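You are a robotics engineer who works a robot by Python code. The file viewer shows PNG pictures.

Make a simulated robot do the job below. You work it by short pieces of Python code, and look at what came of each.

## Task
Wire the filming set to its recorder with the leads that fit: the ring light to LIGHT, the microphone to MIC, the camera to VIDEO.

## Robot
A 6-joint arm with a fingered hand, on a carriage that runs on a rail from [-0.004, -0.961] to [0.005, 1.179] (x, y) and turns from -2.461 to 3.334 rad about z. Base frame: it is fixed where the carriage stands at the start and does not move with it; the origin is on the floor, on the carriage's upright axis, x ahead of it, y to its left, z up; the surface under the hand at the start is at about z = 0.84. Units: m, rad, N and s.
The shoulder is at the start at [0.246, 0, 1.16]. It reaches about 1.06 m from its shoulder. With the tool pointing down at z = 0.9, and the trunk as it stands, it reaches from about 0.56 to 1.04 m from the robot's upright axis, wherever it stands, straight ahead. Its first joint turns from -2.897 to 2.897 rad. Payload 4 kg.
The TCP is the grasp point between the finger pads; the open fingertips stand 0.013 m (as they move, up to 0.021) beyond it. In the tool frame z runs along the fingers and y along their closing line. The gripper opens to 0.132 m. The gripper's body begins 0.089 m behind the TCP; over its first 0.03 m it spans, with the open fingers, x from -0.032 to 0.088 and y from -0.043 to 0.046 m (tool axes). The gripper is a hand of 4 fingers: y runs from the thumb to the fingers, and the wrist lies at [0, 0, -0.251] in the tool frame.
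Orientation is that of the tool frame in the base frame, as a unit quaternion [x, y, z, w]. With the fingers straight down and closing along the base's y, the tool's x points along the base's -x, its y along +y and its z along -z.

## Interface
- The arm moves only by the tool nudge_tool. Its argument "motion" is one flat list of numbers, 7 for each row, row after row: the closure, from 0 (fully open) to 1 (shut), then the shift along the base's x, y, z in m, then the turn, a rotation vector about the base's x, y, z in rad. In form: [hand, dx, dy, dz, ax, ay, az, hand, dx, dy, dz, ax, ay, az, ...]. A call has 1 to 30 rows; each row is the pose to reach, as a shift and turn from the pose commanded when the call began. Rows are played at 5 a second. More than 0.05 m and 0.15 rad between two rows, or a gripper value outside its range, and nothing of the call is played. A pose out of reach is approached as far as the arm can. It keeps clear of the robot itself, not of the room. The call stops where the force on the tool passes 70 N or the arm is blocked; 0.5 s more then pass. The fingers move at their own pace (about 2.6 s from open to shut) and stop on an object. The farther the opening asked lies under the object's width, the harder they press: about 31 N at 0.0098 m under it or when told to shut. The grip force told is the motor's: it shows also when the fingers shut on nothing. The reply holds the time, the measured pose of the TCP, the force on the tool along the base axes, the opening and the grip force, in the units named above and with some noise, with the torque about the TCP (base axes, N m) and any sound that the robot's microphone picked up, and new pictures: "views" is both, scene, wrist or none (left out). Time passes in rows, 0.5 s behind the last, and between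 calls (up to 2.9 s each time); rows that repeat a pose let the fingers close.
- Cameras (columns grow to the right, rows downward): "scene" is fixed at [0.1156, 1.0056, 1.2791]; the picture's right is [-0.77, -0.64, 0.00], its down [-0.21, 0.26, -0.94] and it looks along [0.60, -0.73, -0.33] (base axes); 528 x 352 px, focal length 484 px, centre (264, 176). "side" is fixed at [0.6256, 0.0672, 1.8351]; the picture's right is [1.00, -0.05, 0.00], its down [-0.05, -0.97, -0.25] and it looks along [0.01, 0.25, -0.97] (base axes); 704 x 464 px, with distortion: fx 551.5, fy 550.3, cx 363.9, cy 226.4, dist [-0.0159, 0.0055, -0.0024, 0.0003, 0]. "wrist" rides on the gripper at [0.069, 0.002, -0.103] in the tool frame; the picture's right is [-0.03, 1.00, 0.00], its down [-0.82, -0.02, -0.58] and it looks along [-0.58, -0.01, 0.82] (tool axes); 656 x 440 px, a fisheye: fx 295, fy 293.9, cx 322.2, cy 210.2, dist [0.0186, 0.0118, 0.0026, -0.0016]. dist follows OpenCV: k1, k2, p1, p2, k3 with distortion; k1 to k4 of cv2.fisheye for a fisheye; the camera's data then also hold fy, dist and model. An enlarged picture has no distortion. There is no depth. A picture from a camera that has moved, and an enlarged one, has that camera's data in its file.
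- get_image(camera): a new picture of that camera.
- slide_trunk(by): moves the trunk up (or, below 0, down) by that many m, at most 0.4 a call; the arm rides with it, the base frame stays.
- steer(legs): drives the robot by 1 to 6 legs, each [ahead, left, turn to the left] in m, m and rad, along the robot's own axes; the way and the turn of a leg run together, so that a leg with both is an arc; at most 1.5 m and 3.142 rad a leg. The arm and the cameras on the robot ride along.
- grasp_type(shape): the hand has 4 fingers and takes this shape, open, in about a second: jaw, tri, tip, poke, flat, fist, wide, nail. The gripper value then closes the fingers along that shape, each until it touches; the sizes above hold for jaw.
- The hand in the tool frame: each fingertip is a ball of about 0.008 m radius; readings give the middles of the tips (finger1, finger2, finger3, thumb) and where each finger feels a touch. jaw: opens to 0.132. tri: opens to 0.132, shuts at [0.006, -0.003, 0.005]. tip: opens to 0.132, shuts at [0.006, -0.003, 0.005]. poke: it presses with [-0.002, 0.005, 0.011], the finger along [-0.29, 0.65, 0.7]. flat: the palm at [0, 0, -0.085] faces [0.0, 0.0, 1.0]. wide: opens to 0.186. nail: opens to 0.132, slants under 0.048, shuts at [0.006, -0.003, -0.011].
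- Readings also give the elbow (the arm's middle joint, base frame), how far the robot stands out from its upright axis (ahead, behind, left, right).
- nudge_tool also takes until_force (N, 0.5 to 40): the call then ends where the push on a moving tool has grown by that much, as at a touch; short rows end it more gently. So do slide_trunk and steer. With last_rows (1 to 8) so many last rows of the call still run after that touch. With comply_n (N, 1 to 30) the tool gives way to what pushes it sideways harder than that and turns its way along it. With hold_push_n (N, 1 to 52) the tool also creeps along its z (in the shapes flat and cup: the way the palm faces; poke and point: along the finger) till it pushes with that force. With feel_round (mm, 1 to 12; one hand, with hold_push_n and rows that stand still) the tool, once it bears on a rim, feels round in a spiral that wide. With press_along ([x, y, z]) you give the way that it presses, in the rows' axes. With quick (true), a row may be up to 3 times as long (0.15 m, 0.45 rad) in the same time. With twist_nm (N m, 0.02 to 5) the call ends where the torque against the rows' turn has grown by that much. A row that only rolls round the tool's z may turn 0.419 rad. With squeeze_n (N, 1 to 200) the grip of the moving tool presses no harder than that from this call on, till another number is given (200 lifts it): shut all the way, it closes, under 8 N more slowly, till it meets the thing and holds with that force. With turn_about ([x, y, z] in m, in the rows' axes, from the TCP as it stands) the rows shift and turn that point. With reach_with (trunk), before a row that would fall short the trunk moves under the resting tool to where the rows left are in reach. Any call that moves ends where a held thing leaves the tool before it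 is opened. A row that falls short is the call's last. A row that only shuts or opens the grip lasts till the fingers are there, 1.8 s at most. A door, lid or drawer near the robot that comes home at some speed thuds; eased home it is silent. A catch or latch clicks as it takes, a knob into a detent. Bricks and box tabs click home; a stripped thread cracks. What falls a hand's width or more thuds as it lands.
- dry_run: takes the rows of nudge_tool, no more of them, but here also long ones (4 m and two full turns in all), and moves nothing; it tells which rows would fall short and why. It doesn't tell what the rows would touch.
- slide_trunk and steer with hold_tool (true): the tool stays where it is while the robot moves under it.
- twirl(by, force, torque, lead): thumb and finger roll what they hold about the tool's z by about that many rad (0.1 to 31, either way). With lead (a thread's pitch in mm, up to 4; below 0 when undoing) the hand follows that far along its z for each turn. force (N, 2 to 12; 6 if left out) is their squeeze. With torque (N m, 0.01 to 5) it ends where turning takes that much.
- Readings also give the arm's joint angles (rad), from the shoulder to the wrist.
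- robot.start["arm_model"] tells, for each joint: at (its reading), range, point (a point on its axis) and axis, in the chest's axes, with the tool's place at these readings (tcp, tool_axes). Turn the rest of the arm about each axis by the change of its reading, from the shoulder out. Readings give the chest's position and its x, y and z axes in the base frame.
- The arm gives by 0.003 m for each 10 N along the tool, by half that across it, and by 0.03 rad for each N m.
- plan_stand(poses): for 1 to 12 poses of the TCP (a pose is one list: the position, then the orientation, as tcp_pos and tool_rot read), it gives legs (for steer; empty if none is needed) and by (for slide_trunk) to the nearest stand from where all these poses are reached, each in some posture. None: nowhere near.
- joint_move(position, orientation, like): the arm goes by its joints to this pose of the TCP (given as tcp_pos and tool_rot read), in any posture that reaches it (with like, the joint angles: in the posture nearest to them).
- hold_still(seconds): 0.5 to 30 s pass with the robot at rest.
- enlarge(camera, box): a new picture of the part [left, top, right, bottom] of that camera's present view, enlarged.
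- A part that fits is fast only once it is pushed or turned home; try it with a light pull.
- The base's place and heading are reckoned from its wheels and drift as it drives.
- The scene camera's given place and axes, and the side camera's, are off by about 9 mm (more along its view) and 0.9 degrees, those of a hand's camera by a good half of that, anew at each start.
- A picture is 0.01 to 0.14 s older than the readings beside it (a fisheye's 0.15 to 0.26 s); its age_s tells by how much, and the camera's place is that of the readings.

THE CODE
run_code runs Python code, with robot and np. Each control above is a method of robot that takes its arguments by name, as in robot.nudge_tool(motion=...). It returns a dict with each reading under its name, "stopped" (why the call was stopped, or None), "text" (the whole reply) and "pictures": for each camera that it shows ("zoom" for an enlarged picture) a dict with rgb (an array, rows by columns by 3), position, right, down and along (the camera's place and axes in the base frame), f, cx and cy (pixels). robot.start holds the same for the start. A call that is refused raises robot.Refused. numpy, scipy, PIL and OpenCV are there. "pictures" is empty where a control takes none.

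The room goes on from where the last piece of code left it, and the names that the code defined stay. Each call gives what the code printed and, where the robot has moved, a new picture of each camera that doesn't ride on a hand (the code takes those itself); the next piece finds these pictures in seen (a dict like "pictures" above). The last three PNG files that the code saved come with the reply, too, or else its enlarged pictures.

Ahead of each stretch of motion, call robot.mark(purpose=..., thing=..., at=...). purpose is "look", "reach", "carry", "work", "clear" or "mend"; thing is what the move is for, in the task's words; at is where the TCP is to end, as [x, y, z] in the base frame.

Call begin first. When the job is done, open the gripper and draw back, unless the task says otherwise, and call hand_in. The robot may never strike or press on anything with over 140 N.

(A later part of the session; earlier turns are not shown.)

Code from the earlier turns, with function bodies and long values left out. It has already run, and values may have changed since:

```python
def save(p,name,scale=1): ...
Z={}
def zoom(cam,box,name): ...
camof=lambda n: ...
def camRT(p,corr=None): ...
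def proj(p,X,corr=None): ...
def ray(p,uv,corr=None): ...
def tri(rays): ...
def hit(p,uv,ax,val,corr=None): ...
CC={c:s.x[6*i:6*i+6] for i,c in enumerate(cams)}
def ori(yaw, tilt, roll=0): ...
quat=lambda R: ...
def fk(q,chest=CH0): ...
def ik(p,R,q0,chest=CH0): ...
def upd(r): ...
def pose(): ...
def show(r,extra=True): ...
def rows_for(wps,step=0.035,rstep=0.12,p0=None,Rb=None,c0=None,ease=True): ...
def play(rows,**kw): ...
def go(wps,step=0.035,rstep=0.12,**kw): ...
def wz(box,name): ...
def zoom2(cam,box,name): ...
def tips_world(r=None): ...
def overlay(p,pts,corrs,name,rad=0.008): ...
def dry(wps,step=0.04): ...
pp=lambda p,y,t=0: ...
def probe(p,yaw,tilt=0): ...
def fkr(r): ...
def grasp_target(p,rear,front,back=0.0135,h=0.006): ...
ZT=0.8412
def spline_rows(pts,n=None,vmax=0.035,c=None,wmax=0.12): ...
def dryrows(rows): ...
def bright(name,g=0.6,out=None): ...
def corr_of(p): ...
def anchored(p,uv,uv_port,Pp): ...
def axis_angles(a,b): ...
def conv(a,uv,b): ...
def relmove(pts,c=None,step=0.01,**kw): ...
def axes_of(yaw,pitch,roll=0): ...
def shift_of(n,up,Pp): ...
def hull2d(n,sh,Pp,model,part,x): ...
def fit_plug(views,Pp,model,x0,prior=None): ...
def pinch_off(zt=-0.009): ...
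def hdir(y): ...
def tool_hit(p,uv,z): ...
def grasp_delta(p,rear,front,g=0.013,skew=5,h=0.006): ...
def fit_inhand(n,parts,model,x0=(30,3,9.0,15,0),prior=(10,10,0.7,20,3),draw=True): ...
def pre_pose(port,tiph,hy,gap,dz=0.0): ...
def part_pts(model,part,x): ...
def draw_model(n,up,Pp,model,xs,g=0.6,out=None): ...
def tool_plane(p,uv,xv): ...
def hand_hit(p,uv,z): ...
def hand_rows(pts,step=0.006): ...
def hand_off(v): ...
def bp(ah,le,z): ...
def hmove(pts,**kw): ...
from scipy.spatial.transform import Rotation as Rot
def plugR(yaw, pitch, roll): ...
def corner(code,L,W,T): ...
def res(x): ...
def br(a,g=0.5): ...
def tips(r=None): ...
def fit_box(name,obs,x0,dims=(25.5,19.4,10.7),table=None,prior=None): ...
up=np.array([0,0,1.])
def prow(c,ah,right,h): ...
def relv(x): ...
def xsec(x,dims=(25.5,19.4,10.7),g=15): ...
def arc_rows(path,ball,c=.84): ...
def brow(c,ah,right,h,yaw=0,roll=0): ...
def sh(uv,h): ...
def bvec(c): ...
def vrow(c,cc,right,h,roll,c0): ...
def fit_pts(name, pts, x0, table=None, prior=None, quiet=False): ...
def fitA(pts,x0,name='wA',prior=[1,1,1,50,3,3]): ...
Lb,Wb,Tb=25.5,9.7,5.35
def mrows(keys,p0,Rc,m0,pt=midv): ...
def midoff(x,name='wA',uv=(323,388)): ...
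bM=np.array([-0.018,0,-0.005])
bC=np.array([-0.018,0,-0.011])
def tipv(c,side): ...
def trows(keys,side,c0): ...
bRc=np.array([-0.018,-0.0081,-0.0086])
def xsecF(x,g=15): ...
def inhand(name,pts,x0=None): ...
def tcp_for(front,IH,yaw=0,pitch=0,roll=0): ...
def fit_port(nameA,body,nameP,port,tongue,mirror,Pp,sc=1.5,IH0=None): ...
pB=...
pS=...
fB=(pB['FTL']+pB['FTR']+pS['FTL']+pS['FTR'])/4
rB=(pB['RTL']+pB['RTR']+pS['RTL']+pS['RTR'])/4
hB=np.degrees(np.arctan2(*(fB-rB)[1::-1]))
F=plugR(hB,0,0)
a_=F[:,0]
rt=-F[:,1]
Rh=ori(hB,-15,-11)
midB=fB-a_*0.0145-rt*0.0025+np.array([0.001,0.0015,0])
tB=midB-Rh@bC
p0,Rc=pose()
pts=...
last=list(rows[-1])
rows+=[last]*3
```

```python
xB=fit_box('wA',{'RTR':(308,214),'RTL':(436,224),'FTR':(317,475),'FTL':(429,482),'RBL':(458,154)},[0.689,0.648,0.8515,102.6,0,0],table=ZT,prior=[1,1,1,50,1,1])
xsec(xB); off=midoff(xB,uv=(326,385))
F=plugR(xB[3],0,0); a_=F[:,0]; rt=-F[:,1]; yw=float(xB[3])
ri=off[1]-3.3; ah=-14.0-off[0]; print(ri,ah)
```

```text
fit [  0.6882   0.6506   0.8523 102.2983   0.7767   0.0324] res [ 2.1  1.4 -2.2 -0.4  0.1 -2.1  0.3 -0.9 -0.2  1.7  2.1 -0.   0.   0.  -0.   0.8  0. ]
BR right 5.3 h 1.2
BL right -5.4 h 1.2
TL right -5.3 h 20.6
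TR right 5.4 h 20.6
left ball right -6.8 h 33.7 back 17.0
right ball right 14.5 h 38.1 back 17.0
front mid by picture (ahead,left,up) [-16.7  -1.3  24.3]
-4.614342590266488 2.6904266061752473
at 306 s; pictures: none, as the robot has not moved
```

```python
p0,_=pose(); robot.mark(purpose='reach',thing='blue lead plug for the camera',at=[float(v) for v in p0+np.array(prow(0,ah,ri,-9.5)[1:4])])
rows=[prow(.96,ah*.6,ri*.6,-1.5),prow(.96,ah,ri,-3.5)]+[prow(.96,ah,ri,-z) for z in (6,8,9.5,11,12.5)]
r=play(rows,until_force=2.5)
wz([262,170,382,290],'wA')
zoom2('scene',[100,262,170,319],'scA')
```

```text
{'time_s': 308.0, 'stopped': "stopped in row 6: the force on the tool changed by as much as was asked; the commanded pose now lies on the row's line, as far along as the tool got", 'tcp_pos': [0.6931, 0.6161, 0.8622], 'force': [-0.2, 0.1, 1.4], 'ft_torque': [0.04, -0.02, -0.01], 'opening': 0.0053, 'grasp_force': 0.1, 'fingertips': [[0.0183, 0.0108, -0.0111], [-0.0182, 0.0104, -0.0106], [-0.018, -0.0095, -0.0114], [0.019, -0.0111, -0.0108]], 'joint angles': [-1.031, 0.63, 0.0, 1.541, -0.36, 1.063, -2.117]}
  > touch: [-, -, [-0.023, -0.0054, -0.0037], -]
  > joints allow a turn about the tool's z of: [5.061, -0.873]
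  > stopped in row 6: the force on the tool changed by as much as was asked; the commanded pose now lies on the row's line, as far along as the tool got
  yaw 102.50 roll -10.64 tilt -14.88
at 308 s; pictures: scene, side, wA.png, scA.png
```

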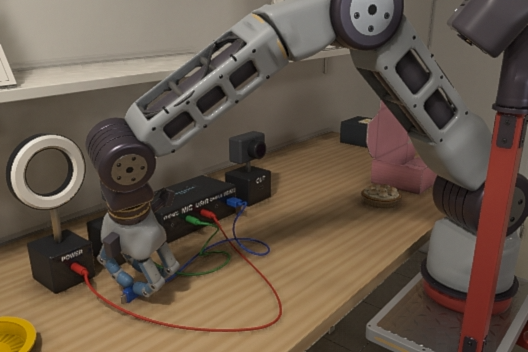

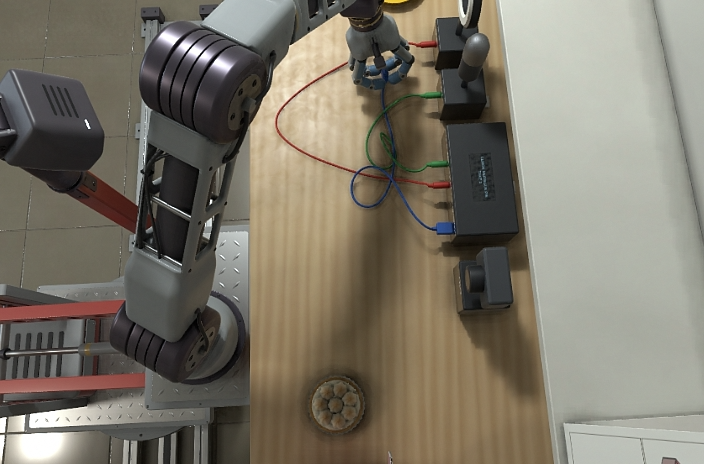

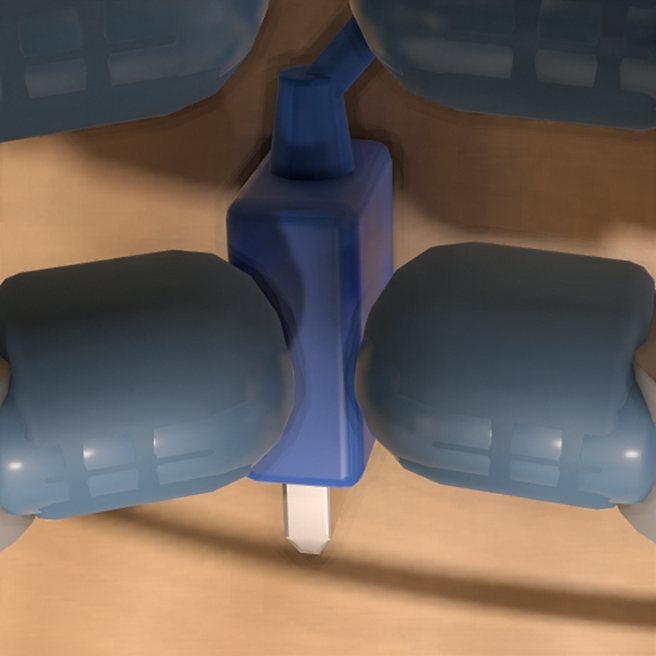

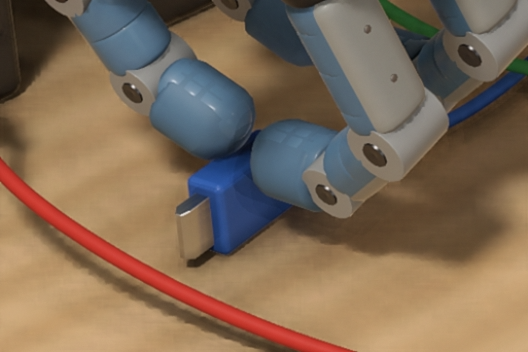

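```python
p0,Rc=pose(); m0=p0+Rc@bM
path=[(0,-0.6,-11),(0,-0.9,-11),(0,-0.9,-11)]+[(x,h-0.9,-11) for x,h in [(1.5,0),(3.2,-0.1),(5,-0.3),(7,-0.6),(9,-0.9),(11,-1.2),(12.7,-1.5),(14.3,-1.8)]]+[(15.7,-3.1,-11),(17,-3.7,-10.5),(18.1,-4.4,-10),(19,-5.3,-9),(19.4,-6.2,-8),(19.2,-7.1,-7),(18.4,-7.8,-6)]
rows=mrows([(.96,0,x,h,yw,-15,ro) for x,h,ro in path],p0,Rc,m0,bM)
robot.mark(purpose='work',thing='blue lead plug for the camera',at=[float(v) for v in p0+np.array(rows[-1][1:4])])
r=play(rows+[rows[-1]]*2,hold_push_n=3.5,press_along=[0,0,-1])
wz([262,170,382,290],'wA')
zoom2('scene',[95,262,165,319],'scA')
```

```text
{'time_s': 312.2, 'stopped': None, 'tcp_pos': [0.7112, 0.6209, 0.8563], 'force': [1.5, -0.4, 2.9], 'ft_torque': [0.07, 0.07, -0.05], 'opening': 0.0059, 'grasp_force': 0.1, 'fingertips': [[0.0183, 0.0108, -0.0111], [-0.0182, 0.0104, -0.0106], [-0.0173, -0.0115, -0.0105], [0.019, -0.0111, -0.0108]], 'joint angles': [-0.988, 0.691, 0.0, 1.436, -0.29, 1.134, -2.218]}
  > mean force: [1.61, -0.59, 3.44]
  > touch: [-, [-0.0229, 0.0091, -0.0046], [-0.0235, -0.0051, -0.0045], -]
  > joints allow a turn about the tool's z of: [5.236, -0.698]
  yaw 102.40 roll -6.43 tilt -14.94
at 312 s; pictures: scene, side, wA.png, scA.png
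```

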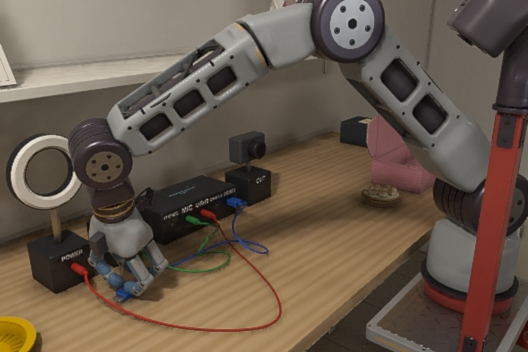

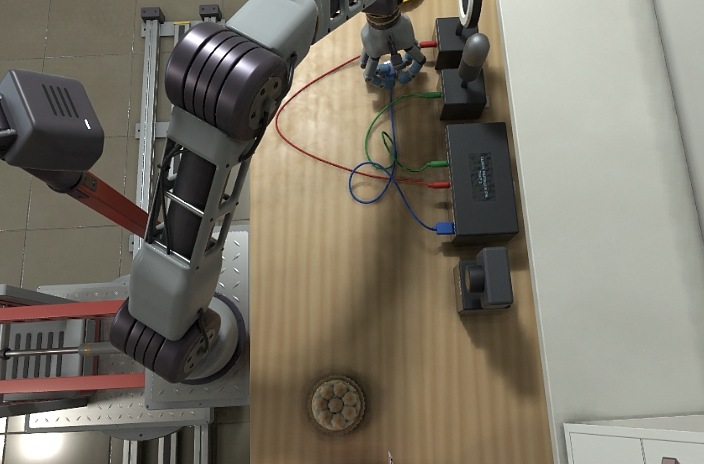

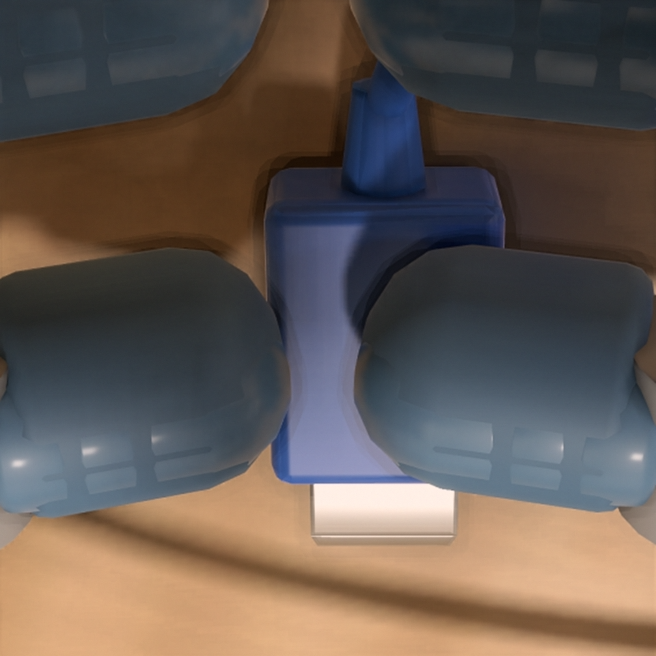

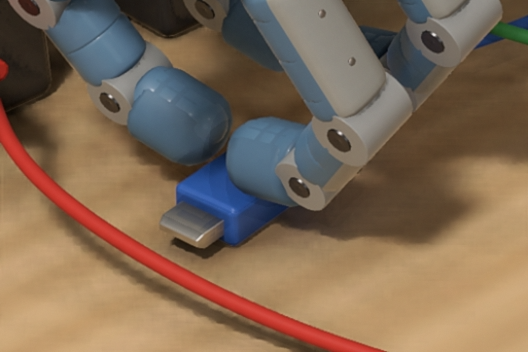

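```python
xB=fitA([((-Lb,-Wb,-Tb),(275,167)),((-Lb,Wb,-Tb),(492,167)),((-Lb,-Wb,Tb),(264,209)),((-Lb,Wb,Tb),(506,207)),((0,-Wb,Tb),(273,483)),((9,6.5,0),(454,543)),((9,-6.5,0),(313,544))],[0.70,0.655,0.8466,102,0,-5],prior=[1,1,1,50,3,20])
off=midoff(xB,uv=(322,388))
F=plugR(xB[3],0,0); a_=F[:,0]; rt=-F[:,1]; yw=float(xB[3])
p0,Rc=pose(); m0=p0+Rc@bRc
bk=-19.3-off[0]; print(bk)
keys=[(.96,bk*f,x,h,yw,-15,ro) for f,x,h,ro in [(.08,-1.5,0,-6),(.22,-3.8,-0.1,-5),(.42,-6.5,-0.4,-4),(.64,-9.3,-0.9,-4),(.85,-11.8,-1.2,-5),(.97,-13,-1.2,-6),(1,-13,-1.2,-7)]]
rows=mrows(keys,p0,Rc,m0,bRc)
robot.mark(purpose='reach',thing='blue lead plug for the camera',at=[float(v) for v in p0+np.array(rows[-1][1:4])])
r=play(rows+[rows[-1]]*2,hold_push_n=3.5,press_along=[0,0,-1])
wz([262,170,382,290],'wA')
zoom2('scene',[95,262,165,319],'scA')
```

```text
fit [  0.6989   0.6523   0.8486 101.9276   2.2058  -5.6933] res [ 0.   2.  -0.4  1.6  2.1 -0.6 -2.3  0.1  0.8 -0.7 -0.6 -1.2  0.4 -1.8  3.9 -0.  -0.   0.  -0.   0.7 -0. ]
tips in plug frame (ahead,left,up)
[[-48.2   5.3  21.9]
 [-13.    4.1  12.1]
 [-13.7 -17.7  14.7]
 [-48.7 -16.5  24.2]]
front mid by picture (ahead,left,up) [-13.1  -3.9  12.9]
-6.2385275069232335
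{'time_s': 314.5, 'stopped': None, 'tcp_pos': [0.6989, 0.6113, 0.8533], 'force': [-0.1, -0.2, 3.1], 'ft_torque': [0.04, 0.0, 0.01], 'opening': 0.0059, 'grasp_force': 0.0, 'fingertips': [[0.0183, 0.0108, -0.0111], [-0.019, 0.0112, -0.0104], [-0.0181, -0.01, -0.0122], [0.019, -0.0111, -0.0108]], 'joint angles': [-0.998, 0.661, 0.0, 1.503, -0.302, 1.101, -2.183]}
  > mean force: [0.06, -0.36, 2.33]
  > touch: [-, -, [-0.023, -0.0034, -0.0034], -]
  > joints allow a turn about the tool's z of: [5.061, -0.698]
  yaw 102.00 roll -7.04 tilt -15.06
at 315 s; pictures: scene, side, wA.png, scA.png
```

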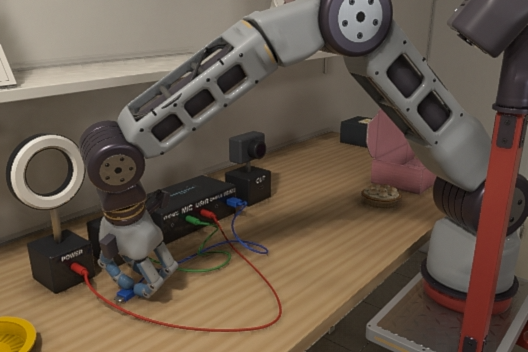

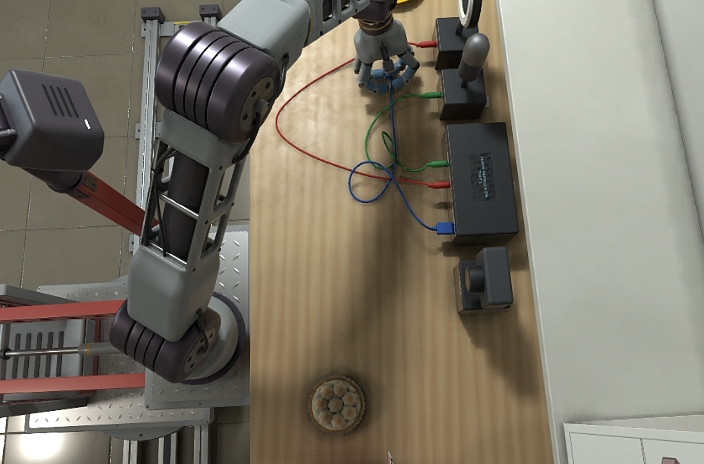

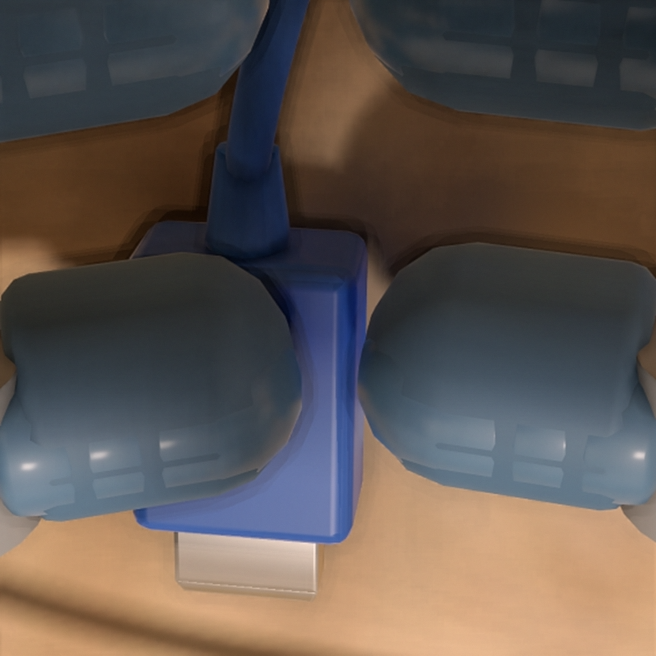

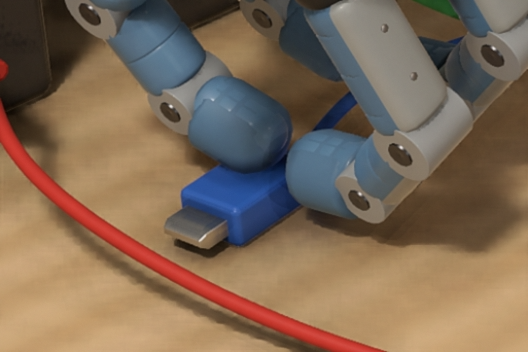

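```python
keys=[(.865,.93,0,1.8,0,yw,-15,-9),(.865,.89,0,3.8,0,yw,-14,-12),(.865,.865,0,5.2,0,yw,-12.5,-15),(.865,.865,0,5.8,0,yw,-11,-17),(.865,.865,0,6,0,yw,-10,-18)]
rows=trows(keys,-1,.96)
p0,_=pose(); robot.mark(purpose='reach',thing='blue lead plug for the camera',at=[float(v) for v in p0+np.array(rows[-1][1:4])+rt*0.007])
r=play(rows+[rows[-1]],hold_push_n=3,press_along=[0,0,-1],squeeze_n=5)
wz([262,170,382,290],'wA')
zoom2('scene',[95,262,165,319],'scA')
```

```text
{'time_s': 316.2, 'stopped': None, 'tcp_pos': [0.7002, 0.6123, 0.8494], 'force': [1.2, 0.1, 1.2], 'ft_torque': [0.08, -0.02, -0.05], 'opening': 0.0182, 'grasp_force': 0.0, 'fingertips': [[0.0172, 0.0172, -0.0118], [-0.0182, 0.0179, -0.0111], [-0.0188, -0.018, -0.0113], [0.0187, -0.0167, -0.0109]], 'joint angles': [-1.028, 0.579, 0.0, 1.684, -0.468, 0.852, -1.99]}
  > touch: [-, -, [-0.0227, -0.0122, -0.0025], -]
  > joints allow a turn about the tool's z of: [4.887, -1.047]
  yaw 101.99 roll -17.74 tilt -10.21
at 316 s; pictures: scene, side, wA.png, scA.png
```

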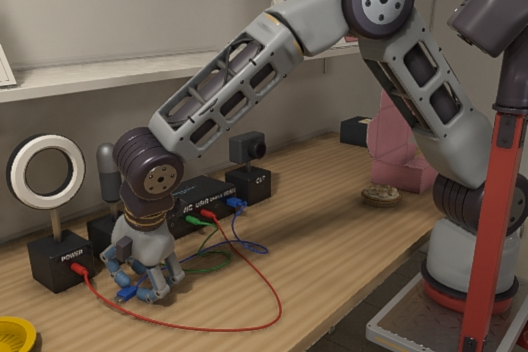

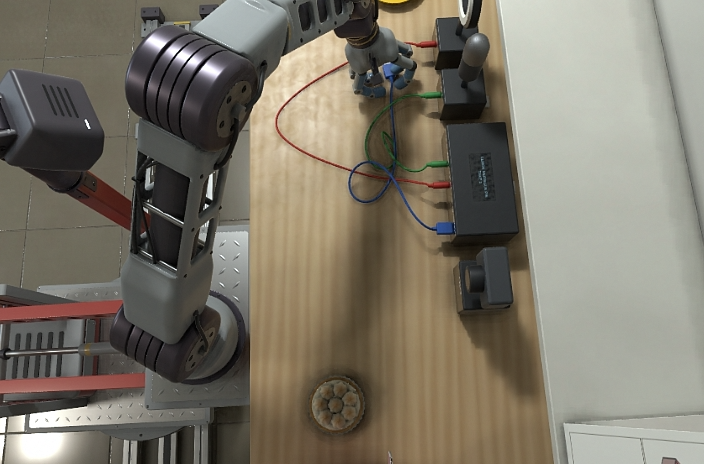

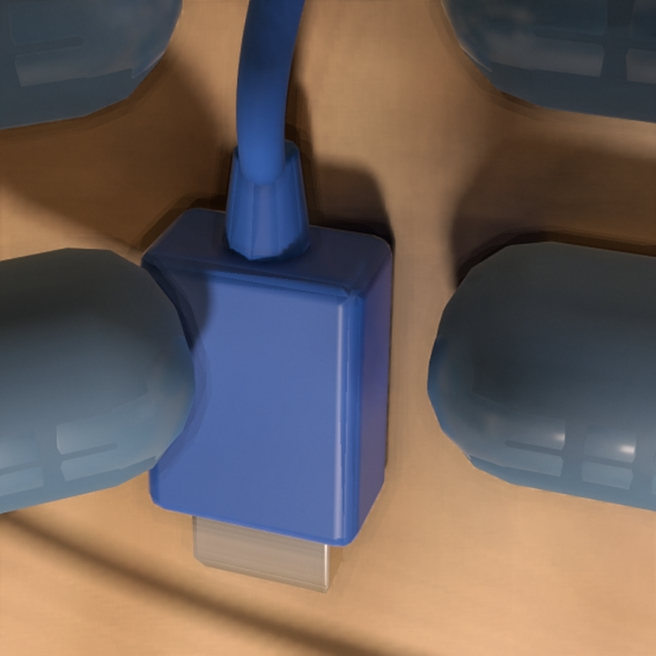

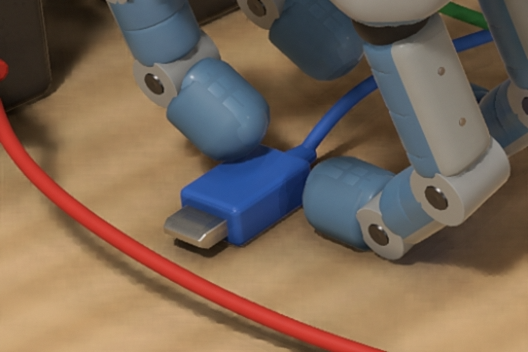

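```python
keys=[(.865,.865,0,0.5,0.9,yw,-9.5,-18),(.865,.865,0,1.7,1.3,yw,-9,-18),(.865,.865,0,3.1,1.3,yw,-8.5,-18),(.865,.865,0,4.3,1.2,yw,-8,-18),(.865,.865,0,5.0,1.0,yw,-8,-18)]
rows=trows(keys,-1,.865)
r=play(rows+[rows[-1]]*2)
wz([262,170,382,290],'wA')
zoom2('scene',[95,262,165,319],'scA')
```

```text
{'time_s': 317.8, 'stopped': None, 'tcp_pos': [0.7051, 0.6129, 0.8485], 'force': [0.3, 0.4, 0.6], 'ft_torque': [-0.01, 0.01, 0.0], 'opening': 0.0178, 'grasp_force': 0.0, 'fingertips': [[0.0172, 0.0172, -0.0118], [-0.0182, 0.0179, -0.0111], [-0.0176, -0.0157, -0.0106], [0.0187, -0.0167, -0.0109]], 'joint angles': [-1.014, 0.571, 0.0, 1.698, -0.454, 0.805, -2.012]}
  > mean force: [0.19, -0.16, -0.28]
  > joints allow a turn about the tool's z of: [4.887, -0.873]
  yaw 102.06 roll -18.11 tilt -7.95
at 318 s; pictures: scene, side, wA.png, scA.png
```

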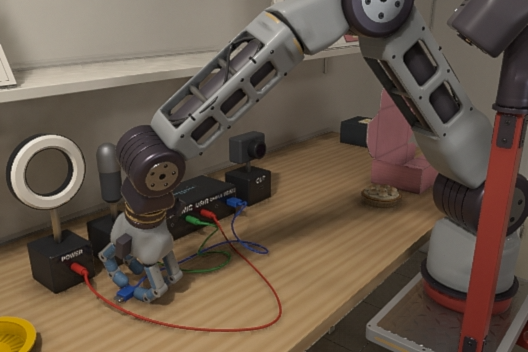

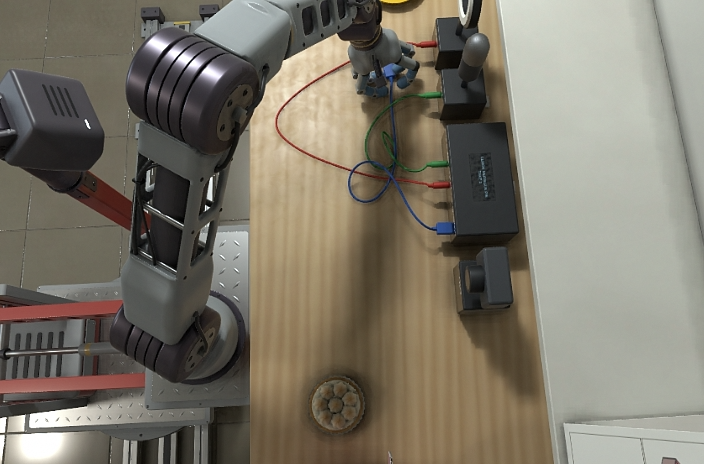

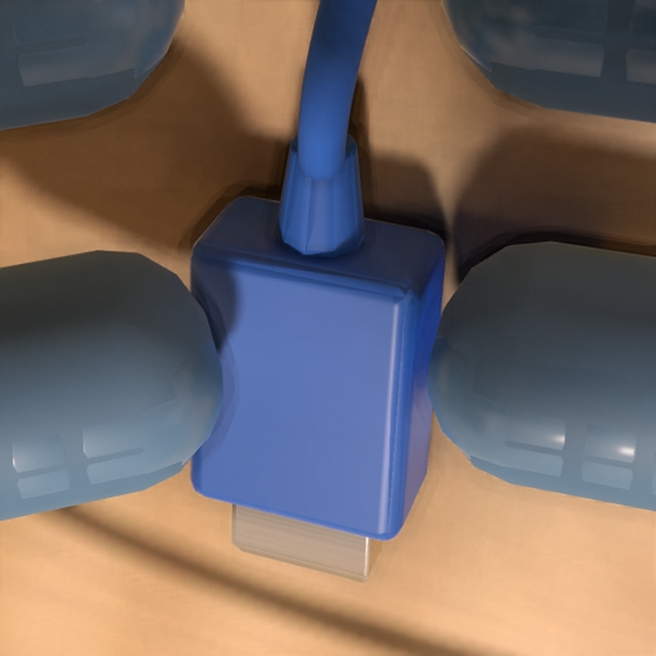

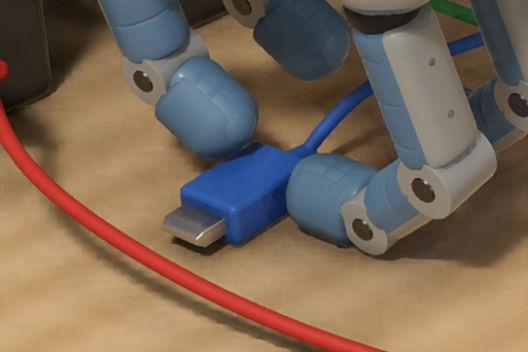

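```python
xB=fit_pts('wA',[((-Lb,-Wb,-Tb),(236,194)),((-Lb,Wb,-Tb),(446,236)),((-Lb,-Wb,Tb),(191,248)),((-Lb,Wb,Tb),(409,293)),((0,-Wb,Tb),(193,493)),((0,Wb,Tb),(395,542))],[0.70,0.65,0.847,102,0,0],prior=[1,1,0.002,50,5,50])
xsecF(xB,18); off=midoff(xB,uv=(325,385))
p0,Rc=pose(); F=plugR(xB[3],0,0)
for s_,n in ((1,'left'),(-1,'right')):
    v=F.T@(Rc@(tipv(.871,s_)-bC))*1000+off; print(n,'eff: right %.1f h %.1f'%(-v[1],v[2]+(xB[2]-ZT)*1000))
zoom2('scene',[112,280,148,304],'scA')
```

```text
fit [ 0.7002  0.6514  0.8469 99.1584  0.6312  0.9728] res [ 0.8  0.7 -0.1 -0.7 -0.9  0.3  0.6 -0.1 -0.2 -0.4 -0.2  0.1  0.   0.  -0.1 -0.1  0.1  0. ]
left-top right -9.6 h 11.0
left-bot right -9.8 h 0.3
right-top right 9.8 h 10.6
right-bot right 9.6 h -0.1
front mid by picture (ahead,left,up) [-18.5   4.2  10.1]
left eff: right -16.6 h 9.2
right eff: right 9.8 h 17.9
at 318 s; pictures: scA.png
```

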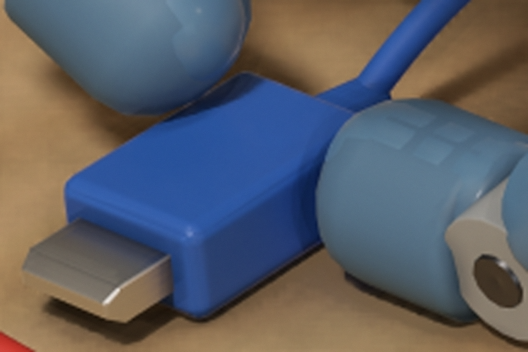

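```python
F=plugR(xB[3],0,0); a_=F[:,0]; rt=-F[:,1]; y1=float(xB[3])
seq=[(0.9,0,-8,-18),(1.7,0,-8,-17.5),(1.9,-0.4,-8,-16),(2.0,-1.1,-8,-14),(2.1,-1.8,-7.5,-12),(2.2,-2.5,-7,-10),(2.3,-3.1,-6,-8),(2.4,-3.6,-5,-6),(2.5,-4.0,-3.5,-4),(2.6,-4.3,-2,-2),(2.7,-4.5,-0.5,0)]
keys=[(.865,.865,0,x,dh,yw+(y1-yw)*min(1,(i+1)/6),tl,ro) for i,(x,dh,tl,ro) in enumerate(seq)]
rows=trows(keys,1,.865)
p0,_=pose(); robot.mark(purpose='reach',thing='blue lead plug for the camera',at=[float(v) for v in p0+np.array(rows[-1][1:4])])
r=play(rows+[rows[-1]]*2,until_force=22)
wz([262,170,382,290],'wA')
zoom2('scene',[95,262,165,319],'scA')
```

```text
{'time_s': 320.9, 'stopped': None, 'tcp_pos': [0.7079, 0.6157, 0.8461], 'force': [-0.5, -2.8, 19.0], 'ft_torque': [0.36, -0.11, 0.0], 'opening': 0.0174, 'grasp_force': 0.1, 'fingertips': [[0.0172, 0.0172, -0.0118], [-0.0179, 0.018, -0.0094], [-0.0176, -0.0143, -0.0128], [0.0187, -0.0167, -0.0109]], 'joint angles': [-0.88, 0.627, 0.0, 1.564, 0.0, 0.942, -2.417]}
  > mean force: [0.13, -3.07, 18.18]
  > touch: [-, [-0.0178, 0.012, -0.0066], [-0.0171, -0.0095, -0.0058], -]
  > joints allow a turn about the tool's z of: [5.411, -0.524]
  yaw 98.76 roll -0.36 tilt 0.46
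at 321 s; pictures: scene, side, wA.png, scA.png
```

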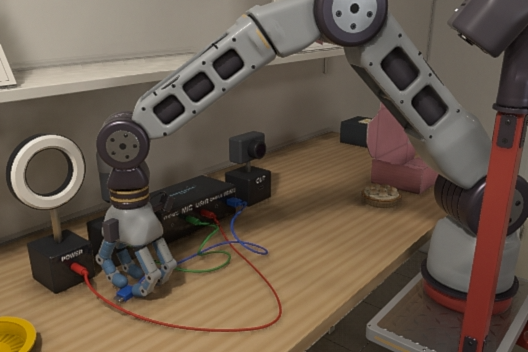

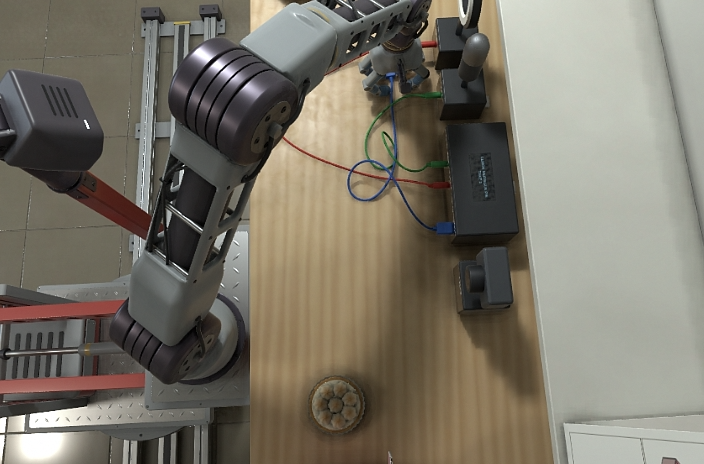

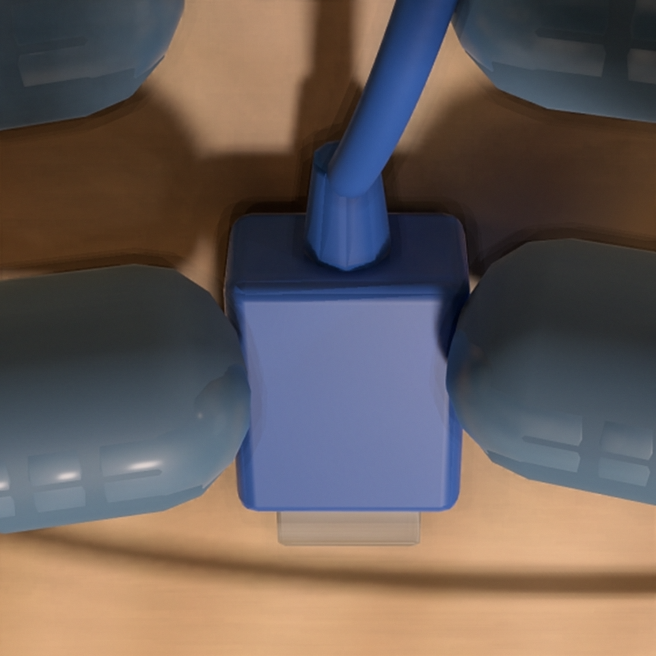

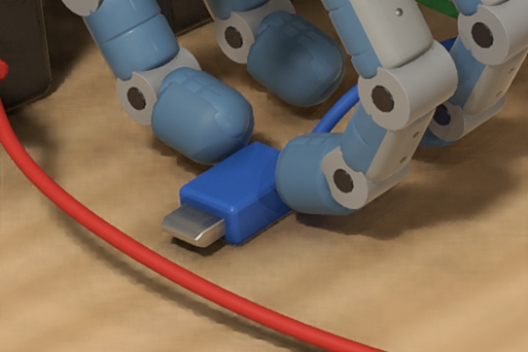

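```python
old_rows=np.array(rows); Rl=Rot.from_rotvec(old_rows[-1,4:])
def back(i):
    d=(old_rows[i,1:4] if i>=0 else np.zeros(3))-old_rows[-1,1:4]
    Ri=Rot.from_rotvec(old_rows[i,4:]) if i>=0 else Rot.identity()
    return d,(Ri*Rl.inv()).as_rotvec()
rows=[]
for i in (8,6,4,2,1):
    d,rv=back(i); rows.append([.865,*d,*rv])
d,rv=back(1)
for x,h,c in [(-2,0.4,.865),(-5,0.5,.865),(-8,0.5,.865),(-10.5,0.3,.865),(-11,0,.854),(-11,0,.854),(-11,0,.854),(-11,0,.854),(-11,0,.854)]:
    rows.append([c,*(d+(rt*x+up*h)/1000),*rv])
p0,_=pose(); robot.mark(purpose='mend',thing='blue lead plug for the camera',at=[float(v) for v in p0+np.array(rows[-1][1:4])-up*0.008])
r=play(rows,squeeze_n=8)
wz([262,170,382,290],'wA')
zoom2('scene',[95,262,165,319],'scA')
```

```text
{'time_s': 324.0, 'stopped': None, 'tcp_pos': [0.6963, 0.6113, 0.8486], 'force': [0.3, 0.2, -0.2], 'ft_torque': [-0.01, 0.01, 0.02], 'opening': 0.0193, 'grasp_force': 0.0, 'fingertips': [[0.0172, 0.0172, -0.0118], [-0.0175, 0.0185, -0.0109], [-0.0184, -0.0178, -0.01], [0.018, -0.0183, -0.0111]], 'joint angles': [-1.023, 0.562, 0.0, 1.714, -0.445, 0.812, -1.991]}
  > mean force: [0.23, -0.26, -0.5]
  > touch: [-, [-0.0198, 0.0109, -0.0096], [-0.0191, -0.0107, -0.0085], -]
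  > joints allow a turn about the tool's z of: [4.887, -0.873]
  yaw 100.76 roll -17.44 tilt -7.91
at 324 s; pictures: scene, side, wA.png, scA.png
```

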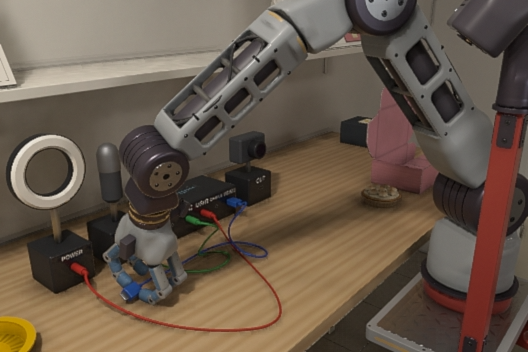

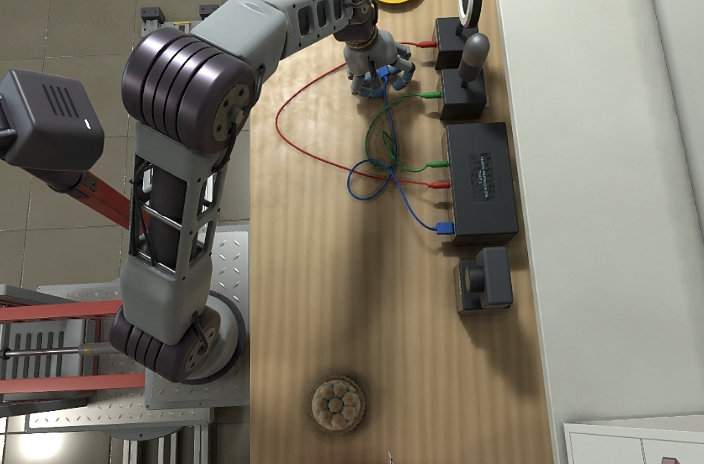

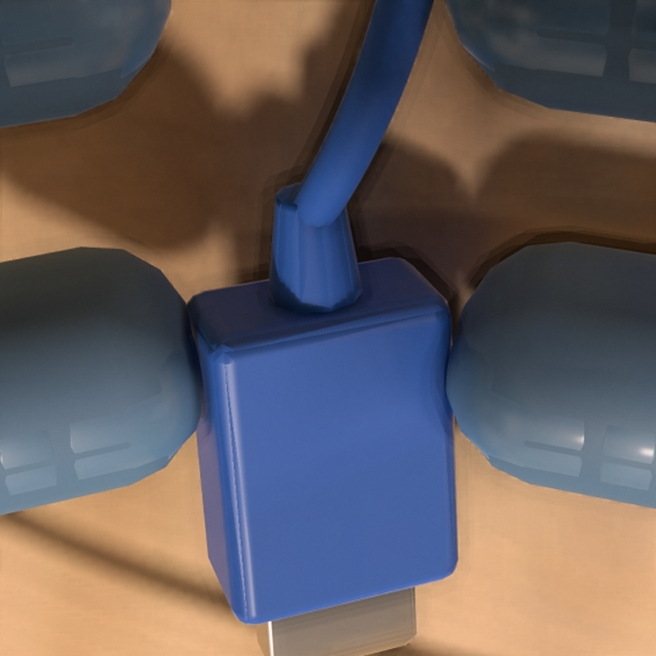

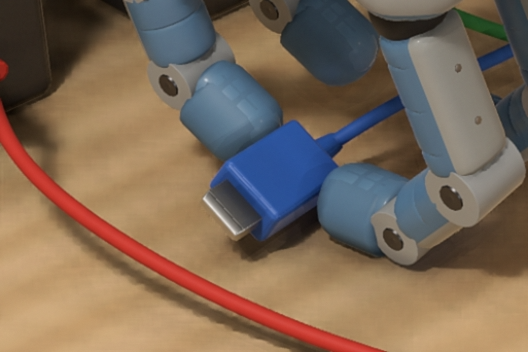

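```python
xB=fit_pts('wA',[((-Lb,-Wb,-Tb),(186,298)),((-Lb,Wb,-Tb),(400,255)),((-Lb,-Wb,Tb),(221,351)),((-Lb,Wb,Tb),(453,304)),((0,-Wb,Tb),(246,627)),((0,Wb,Tb),(459,575)),((0,-Wb,-Tb),(208,562))],[0.69,0.655,0.852,108,0,-32],prior=[1,1,0.003,50,8,50])
xsecF(xB,22); off=midoff(xB,uv=(324,385))
p0,Rc=pose(); F=plugR(xB[3],0,0)
for s_,n in ((1,'left'),(-1,'right')):
    v=F.T@(Rc@(tipv(.854,s_)-bC))*1000+off; print(n,'eff: back %.1f right %.1f h %.1f'%(-v[0],-v[1],v[2]+(xB[2]-ZT)*1000), 'in plug frame',np.round(plugR(*xB[3:]).T@F@v,1))
xsecF(xB,0)
zoom2('scene',[112,276,152,304],'scA')
```

```text
fit [  0.6864   0.6496   0.8567 104.2495   5.4117 -38.373 ] res [-0.6  0.3  0.7  1.1  0.3 -0.3 -0.  -0.3 -0.7  0.8  0.  -1.3  0.3 -0.4 -0.  -0.   1.6 -0.1  0.7 -0.1]
left-top right -10.9 h 11.6
left-bot right -4.3 h 3.2
right-top right 4.3 h 23.6
right-bot right 10.9 h 15.2
front mid by picture (ahead,left,up) [-18.9   0.8  -0. ]
left eff: back 18.4 right -14.5 h 8.7 in plug frame [-18.9  14.5   5. ]
right eff: back 20.1 right 14.2 h 17.7 in plug frame [-19.8 -13.7  -5.6]
left-top right -10.9 h 13.7
left-bot right -4.3 h 5.3
right-top right 4.3 h 25.6
right-bot right 10.9 h 17.3
at 324 s; pictures: scA.png
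```

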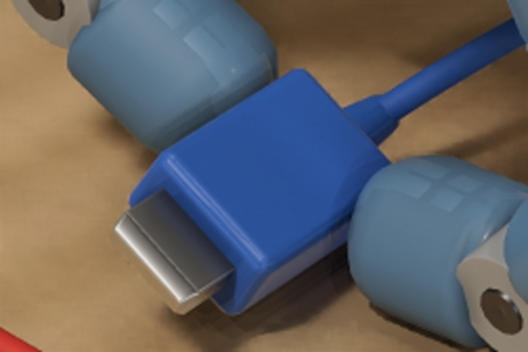

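```python
F=plugR(xB[3],0,0); a_=F[:,0]; rt=-F[:,1]; yw=103
p0,Rc=pose(); m0=p0+Rc@bC
keys=[(.854,0,0,-1,101.5,-9,-15),(.854,0,0,-2,102,-10,-12),(.854,0,0,-2.5,103,-11,-10),(.81,0.5,1,-2,104,-12,-9),(.81,2.5,2,-0.5,105,-13,-8),(.81,5,2,1,106,-14,-8)]
rows=mrows(keys,p0,Rc,m0,bC)
robot.mark(purpose='mend',thing='blue lead plug for the camera',at=[float(v) for v in p0+np.array(rows[-1][1:4])])
r=play(rows+[rows[-1]]*2)
wz([262,170,382,290],'wA')
zoom2('scene',[100,262,170,319],'scA')
```

```text
{'time_s': 325.8, 'stopped': None, 'tcp_pos': [0.6981, 0.6164, 0.8494], 'force': [-0.1, 0.3, -0.1], 'ft_torque': [0.01, 0.01, -0.02], 'opening': 0.0246, 'grasp_force': 0.1, 'fingertips': [[0.0181, 0.02, -0.0109], [-0.0186, 0.0193, -0.0109], [-0.0188, -0.0212, -0.0111], [0.0175, -0.0211, -0.0112]], 'joint angles': [-1.007, 0.648, 0.0, 1.538, -0.318, 1.04, -2.229]}
  > mean force: [0.48, 0.04, -0.16]
  > joints allow a turn about the tool's z of: [5.236, -0.698]
  yaw 106.09 roll -7.99 tilt -14.04
at 326 s; pictures: scene, side, wA.png, scA.png
```

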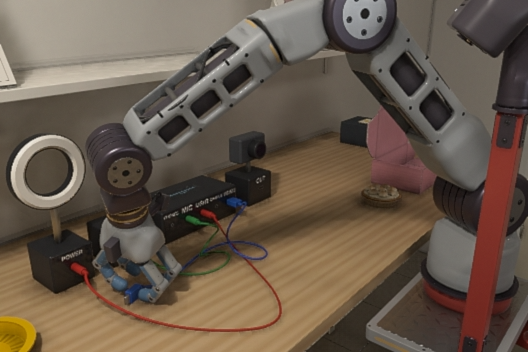

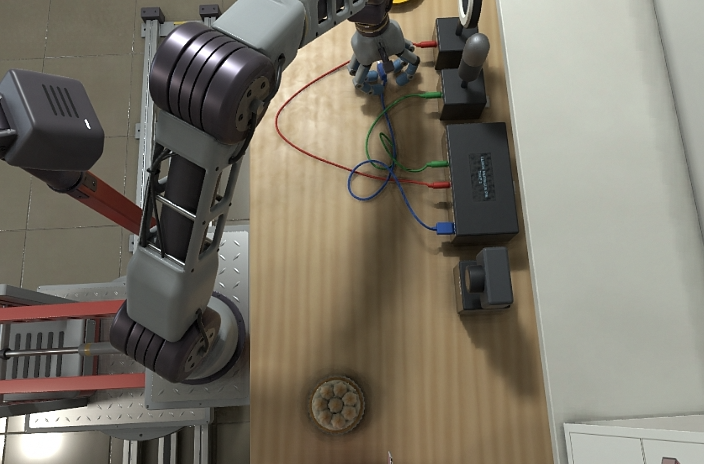

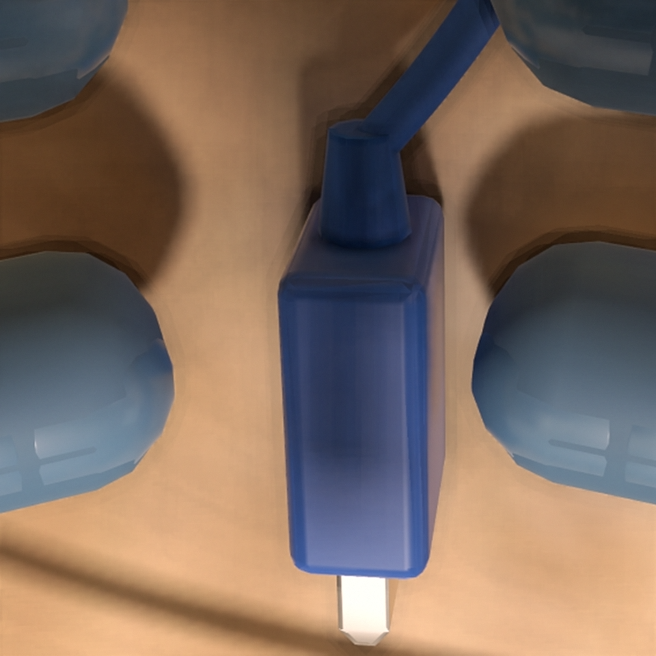

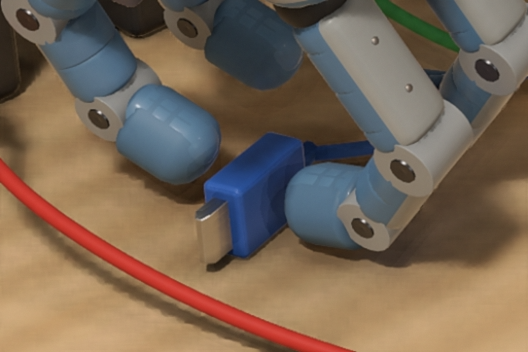

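```python
xB=fit_box('wA',{'RTR':(277,285),'RTL':(422,285),'FTR':(293,575),'FTL':(425,579),'RBL':(442,196)},[0.686,0.648,0.8515,105,0,0],table=ZT,prior=[1,1,1,50,1.5,1.5])
off=midoff(xB,uv=(324,385))
F=plugR(xB[3],0,0); a_=F[:,0]; rt=-F[:,1]; yw=float(xB[3])
ri=off[1]-3.3; ah=-15.5-off[0]; hh=(26.0-10.0)-off[2]; print(ri,ah,hh)
p0,Rc=pose(); m0=p0+Rc@bC
keys=[(.81,ah*.2,ri*.1,hh*.4,yw,-15,-9),(.81,ah*.6,ri*.3,hh*.85,yw,-15,-10),(.81,ah,ri*.6,hh+3,yw,-15,-11),(.96,ah,ri,hh+3.5,yw,-15,-11),(.96,ah,ri,hh+3.2,yw,-15,-11),(.96,ah,ri,hh+2.7,yw,-15,-11)]
rows=mrows(keys,p0,Rc,m0,bC)
robot.mark(purpose='mend',thing='blue lead plug for the camera',at=[float(v) for v in p0+np.array(rows[-1][1:4])-up*0.003])
r=play(rows)
r=play([prow(.96,0,0,-z) for z in (1.5,3,4,5,6,7)],until_force=2.5)
wz([262,170,382,290],'wA')
zoom2('scene',[100,262,170,319],'scA')
```

```text
fit [  0.684    0.6495   0.8518 107.1794   0.6864   0.0802] res [ 0.8 -0.8 -1.   0.9  0.5 -1.2  0.3  0.2 -0.5  0.9  1.3 -0.   0.   0.   0.   0.5  0.1]
front mid by picture (ahead,left,up) [-14.1  -3.2   3.6]
-6.535646970936778 -1.3951330313192631 12.386322688313285
{'time_s': 327.5, 'stopped': None, 'tcp_pos': [0.6916, 0.6141, 0.866], 'force': [-0.6, 0.0, 0.1], 'ft_torque': [0.0, -0.01, 0.03], 'opening': 0.0072, 'grasp_force': 4.4, 'fingertips': [[0.0179, 0.0082, -0.012], [-0.0177, 0.0092, -0.0119], [-0.018, -0.009, -0.0128], [0.0182, -0.0113, -0.0119]], 'joint angles': [-1.031, 0.604, 0.0, 1.578, -0.375, 1.028, -2.182]}
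  > joints allow a turn about the tool's z of: [5.061, -0.698]
  yaw 107.16 roll -10.90 tilt -14.93
{'time_s': 329.3, 'stopped': "stopped in row 6: the force on the tool changed by as much as was asked; the commanded pose now lies on the row's line, as far along as the tool got", 'tcp_pos': [0.6921, 0.6139, 0.8636], 'force': [-0.1, -0.3, 0.5], 'ft_torque': [-0.01, 0.04, -0.01], 'opening': 0.0053, 'grasp_force': 0.0, 'fingertips': [[0.018, 0.0102, -0.0109], [-0.0177, 0.0114, -0.0112], [-0.0182, -0.011, -0.0107], [0.0177, -0.0112, -0.0113]], 'joint angles': [-1.03, 0.609, 0.0, 1.581, -0.377, 1.021, -2.182]}
  > touch: [-, -, [-0.023, -0.0048, -0.0032], -]
  > joints allow a turn about the tool's z of: [5.061, -0.698]
  > stopped in row 6: the force on the tool changed by as much as was asked; the commanded pose now lies on the row's line, as far along as the tool got
  yaw 107.16 roll -10.99 tilt -14.86
at 329 s; pictures: scene, side, wA.png, scA.png
```

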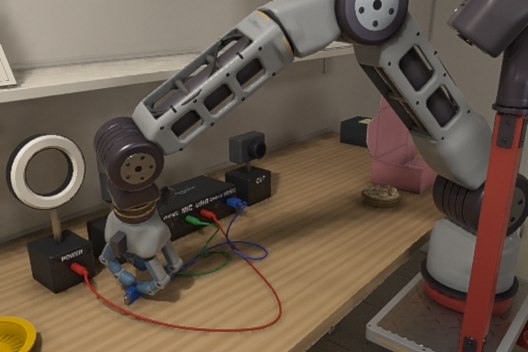

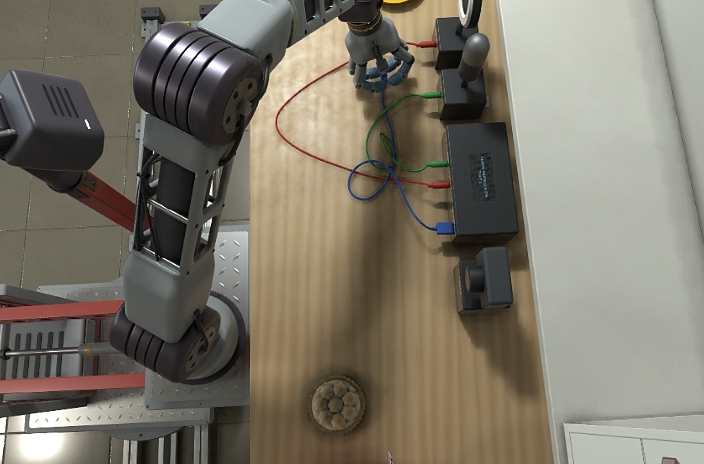

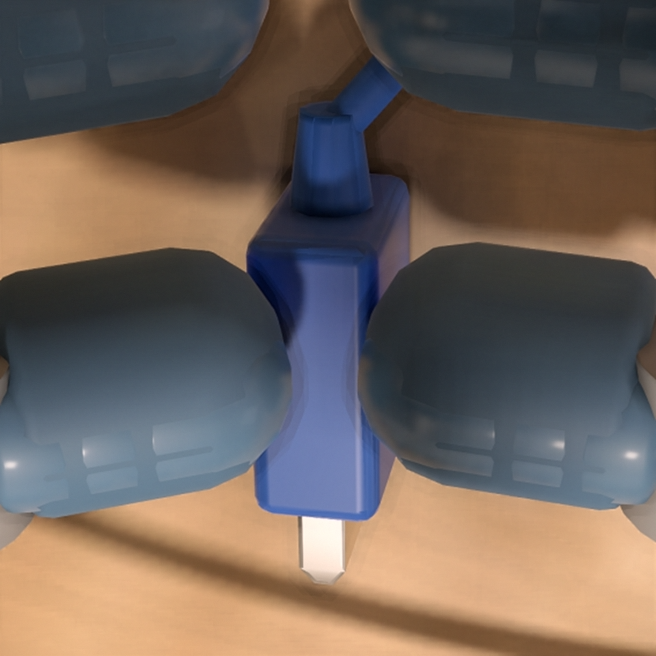

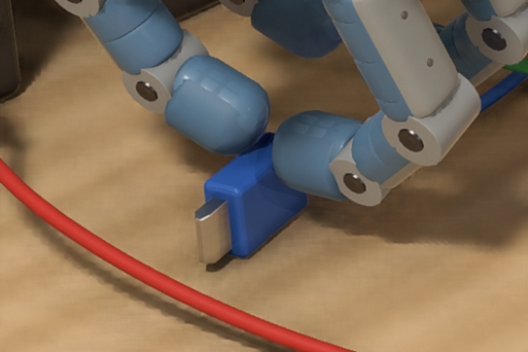

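```python
p0,Rc=pose(); m0=p0+Rc@bM
s0=-1.2
path=[(0,-0.3,-0.7,-11.5),(0,-0.3,-1.1,-12),(0,-0.3,-1.2,-12),(0,0,-1.2,-12)]
path+=[(0,x+s0,h-1.2,ro) for x,h,ro in [(2.8,-0.1,-12),(4.8,-0.3,-12),(7,-0.6,-11.5),(9,-0.9,-11),(11,-1.2,-11),(12.7,-1.5,-11),(14.3,-1.8,-11),(15.7,-2.2,-11),(17,-2.8,-10.5),(18.1,-3.5,-10),(19,-4.4,-9),(19.4,-5.3,-8),(19.2,-6.2,-7),(18.4,-6.9,-6)]]
path+=[(-2.0*f,18.4+s0+x,-8.1+h,ro) for f,x,h,ro in [(.08,-1.5,0,-6),(.22,-3.8,-0.2,-5),(.42,-6.5,-0.6,-4),(.64,-9.3,-1.1,-4),(.85,-11.8,-1.5,-5),(.97,-13,-1.6,-6),(1,-13,-1.8,-7)]]
rows=mrows([(.96,a,x,h,yw,-15,ro) for a,x,h,ro in path],p0,Rc,m0,bM)
print(len(rows))
robot.mark(purpose='work',thing='blue lead plug for the camera',at=[float(v) for v in p0+np.array(rows[-1][1:4])])
r=play(rows+[rows[-1]]*2,hold_push_n=3.5,press_along=[0,0,-1])
wz([262,170,382,290],'wA')
zoom2('scene',[100,262,170,319],'scA')
```

```text
25
{'time_s': 334.9, 'stopped': None, 'tcp_pos': [0.6953, 0.611, 0.8551], 'force': [0.2, 0.6, 3.7], 'ft_torque': [0.11, 0.05, 0.0], 'opening': 0.0055, 'grasp_force': 0.1, 'fingertips': [[0.0174, 0.0117, -0.0108], [-0.0181, 0.0105, -0.0113], [-0.0182, -0.0105, -0.0107], [0.0177, -0.0112, -0.0113]], 'joint angles': [-1.004, 0.644, 0.0, 1.531, -0.314, 1.068, -2.255]}
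  > mean force: [0.16, 1.0, 3.83]
  > touch: [-, [-0.0232, 0.0062, -0.0042], -, -]
  > joints allow a turn about the tool's z of: [5.236, -0.698]
  yaw 107.01 roll -7.05 tilt -14.71
at 336 s; pictures: scene, side, wA.png, scA.png
```

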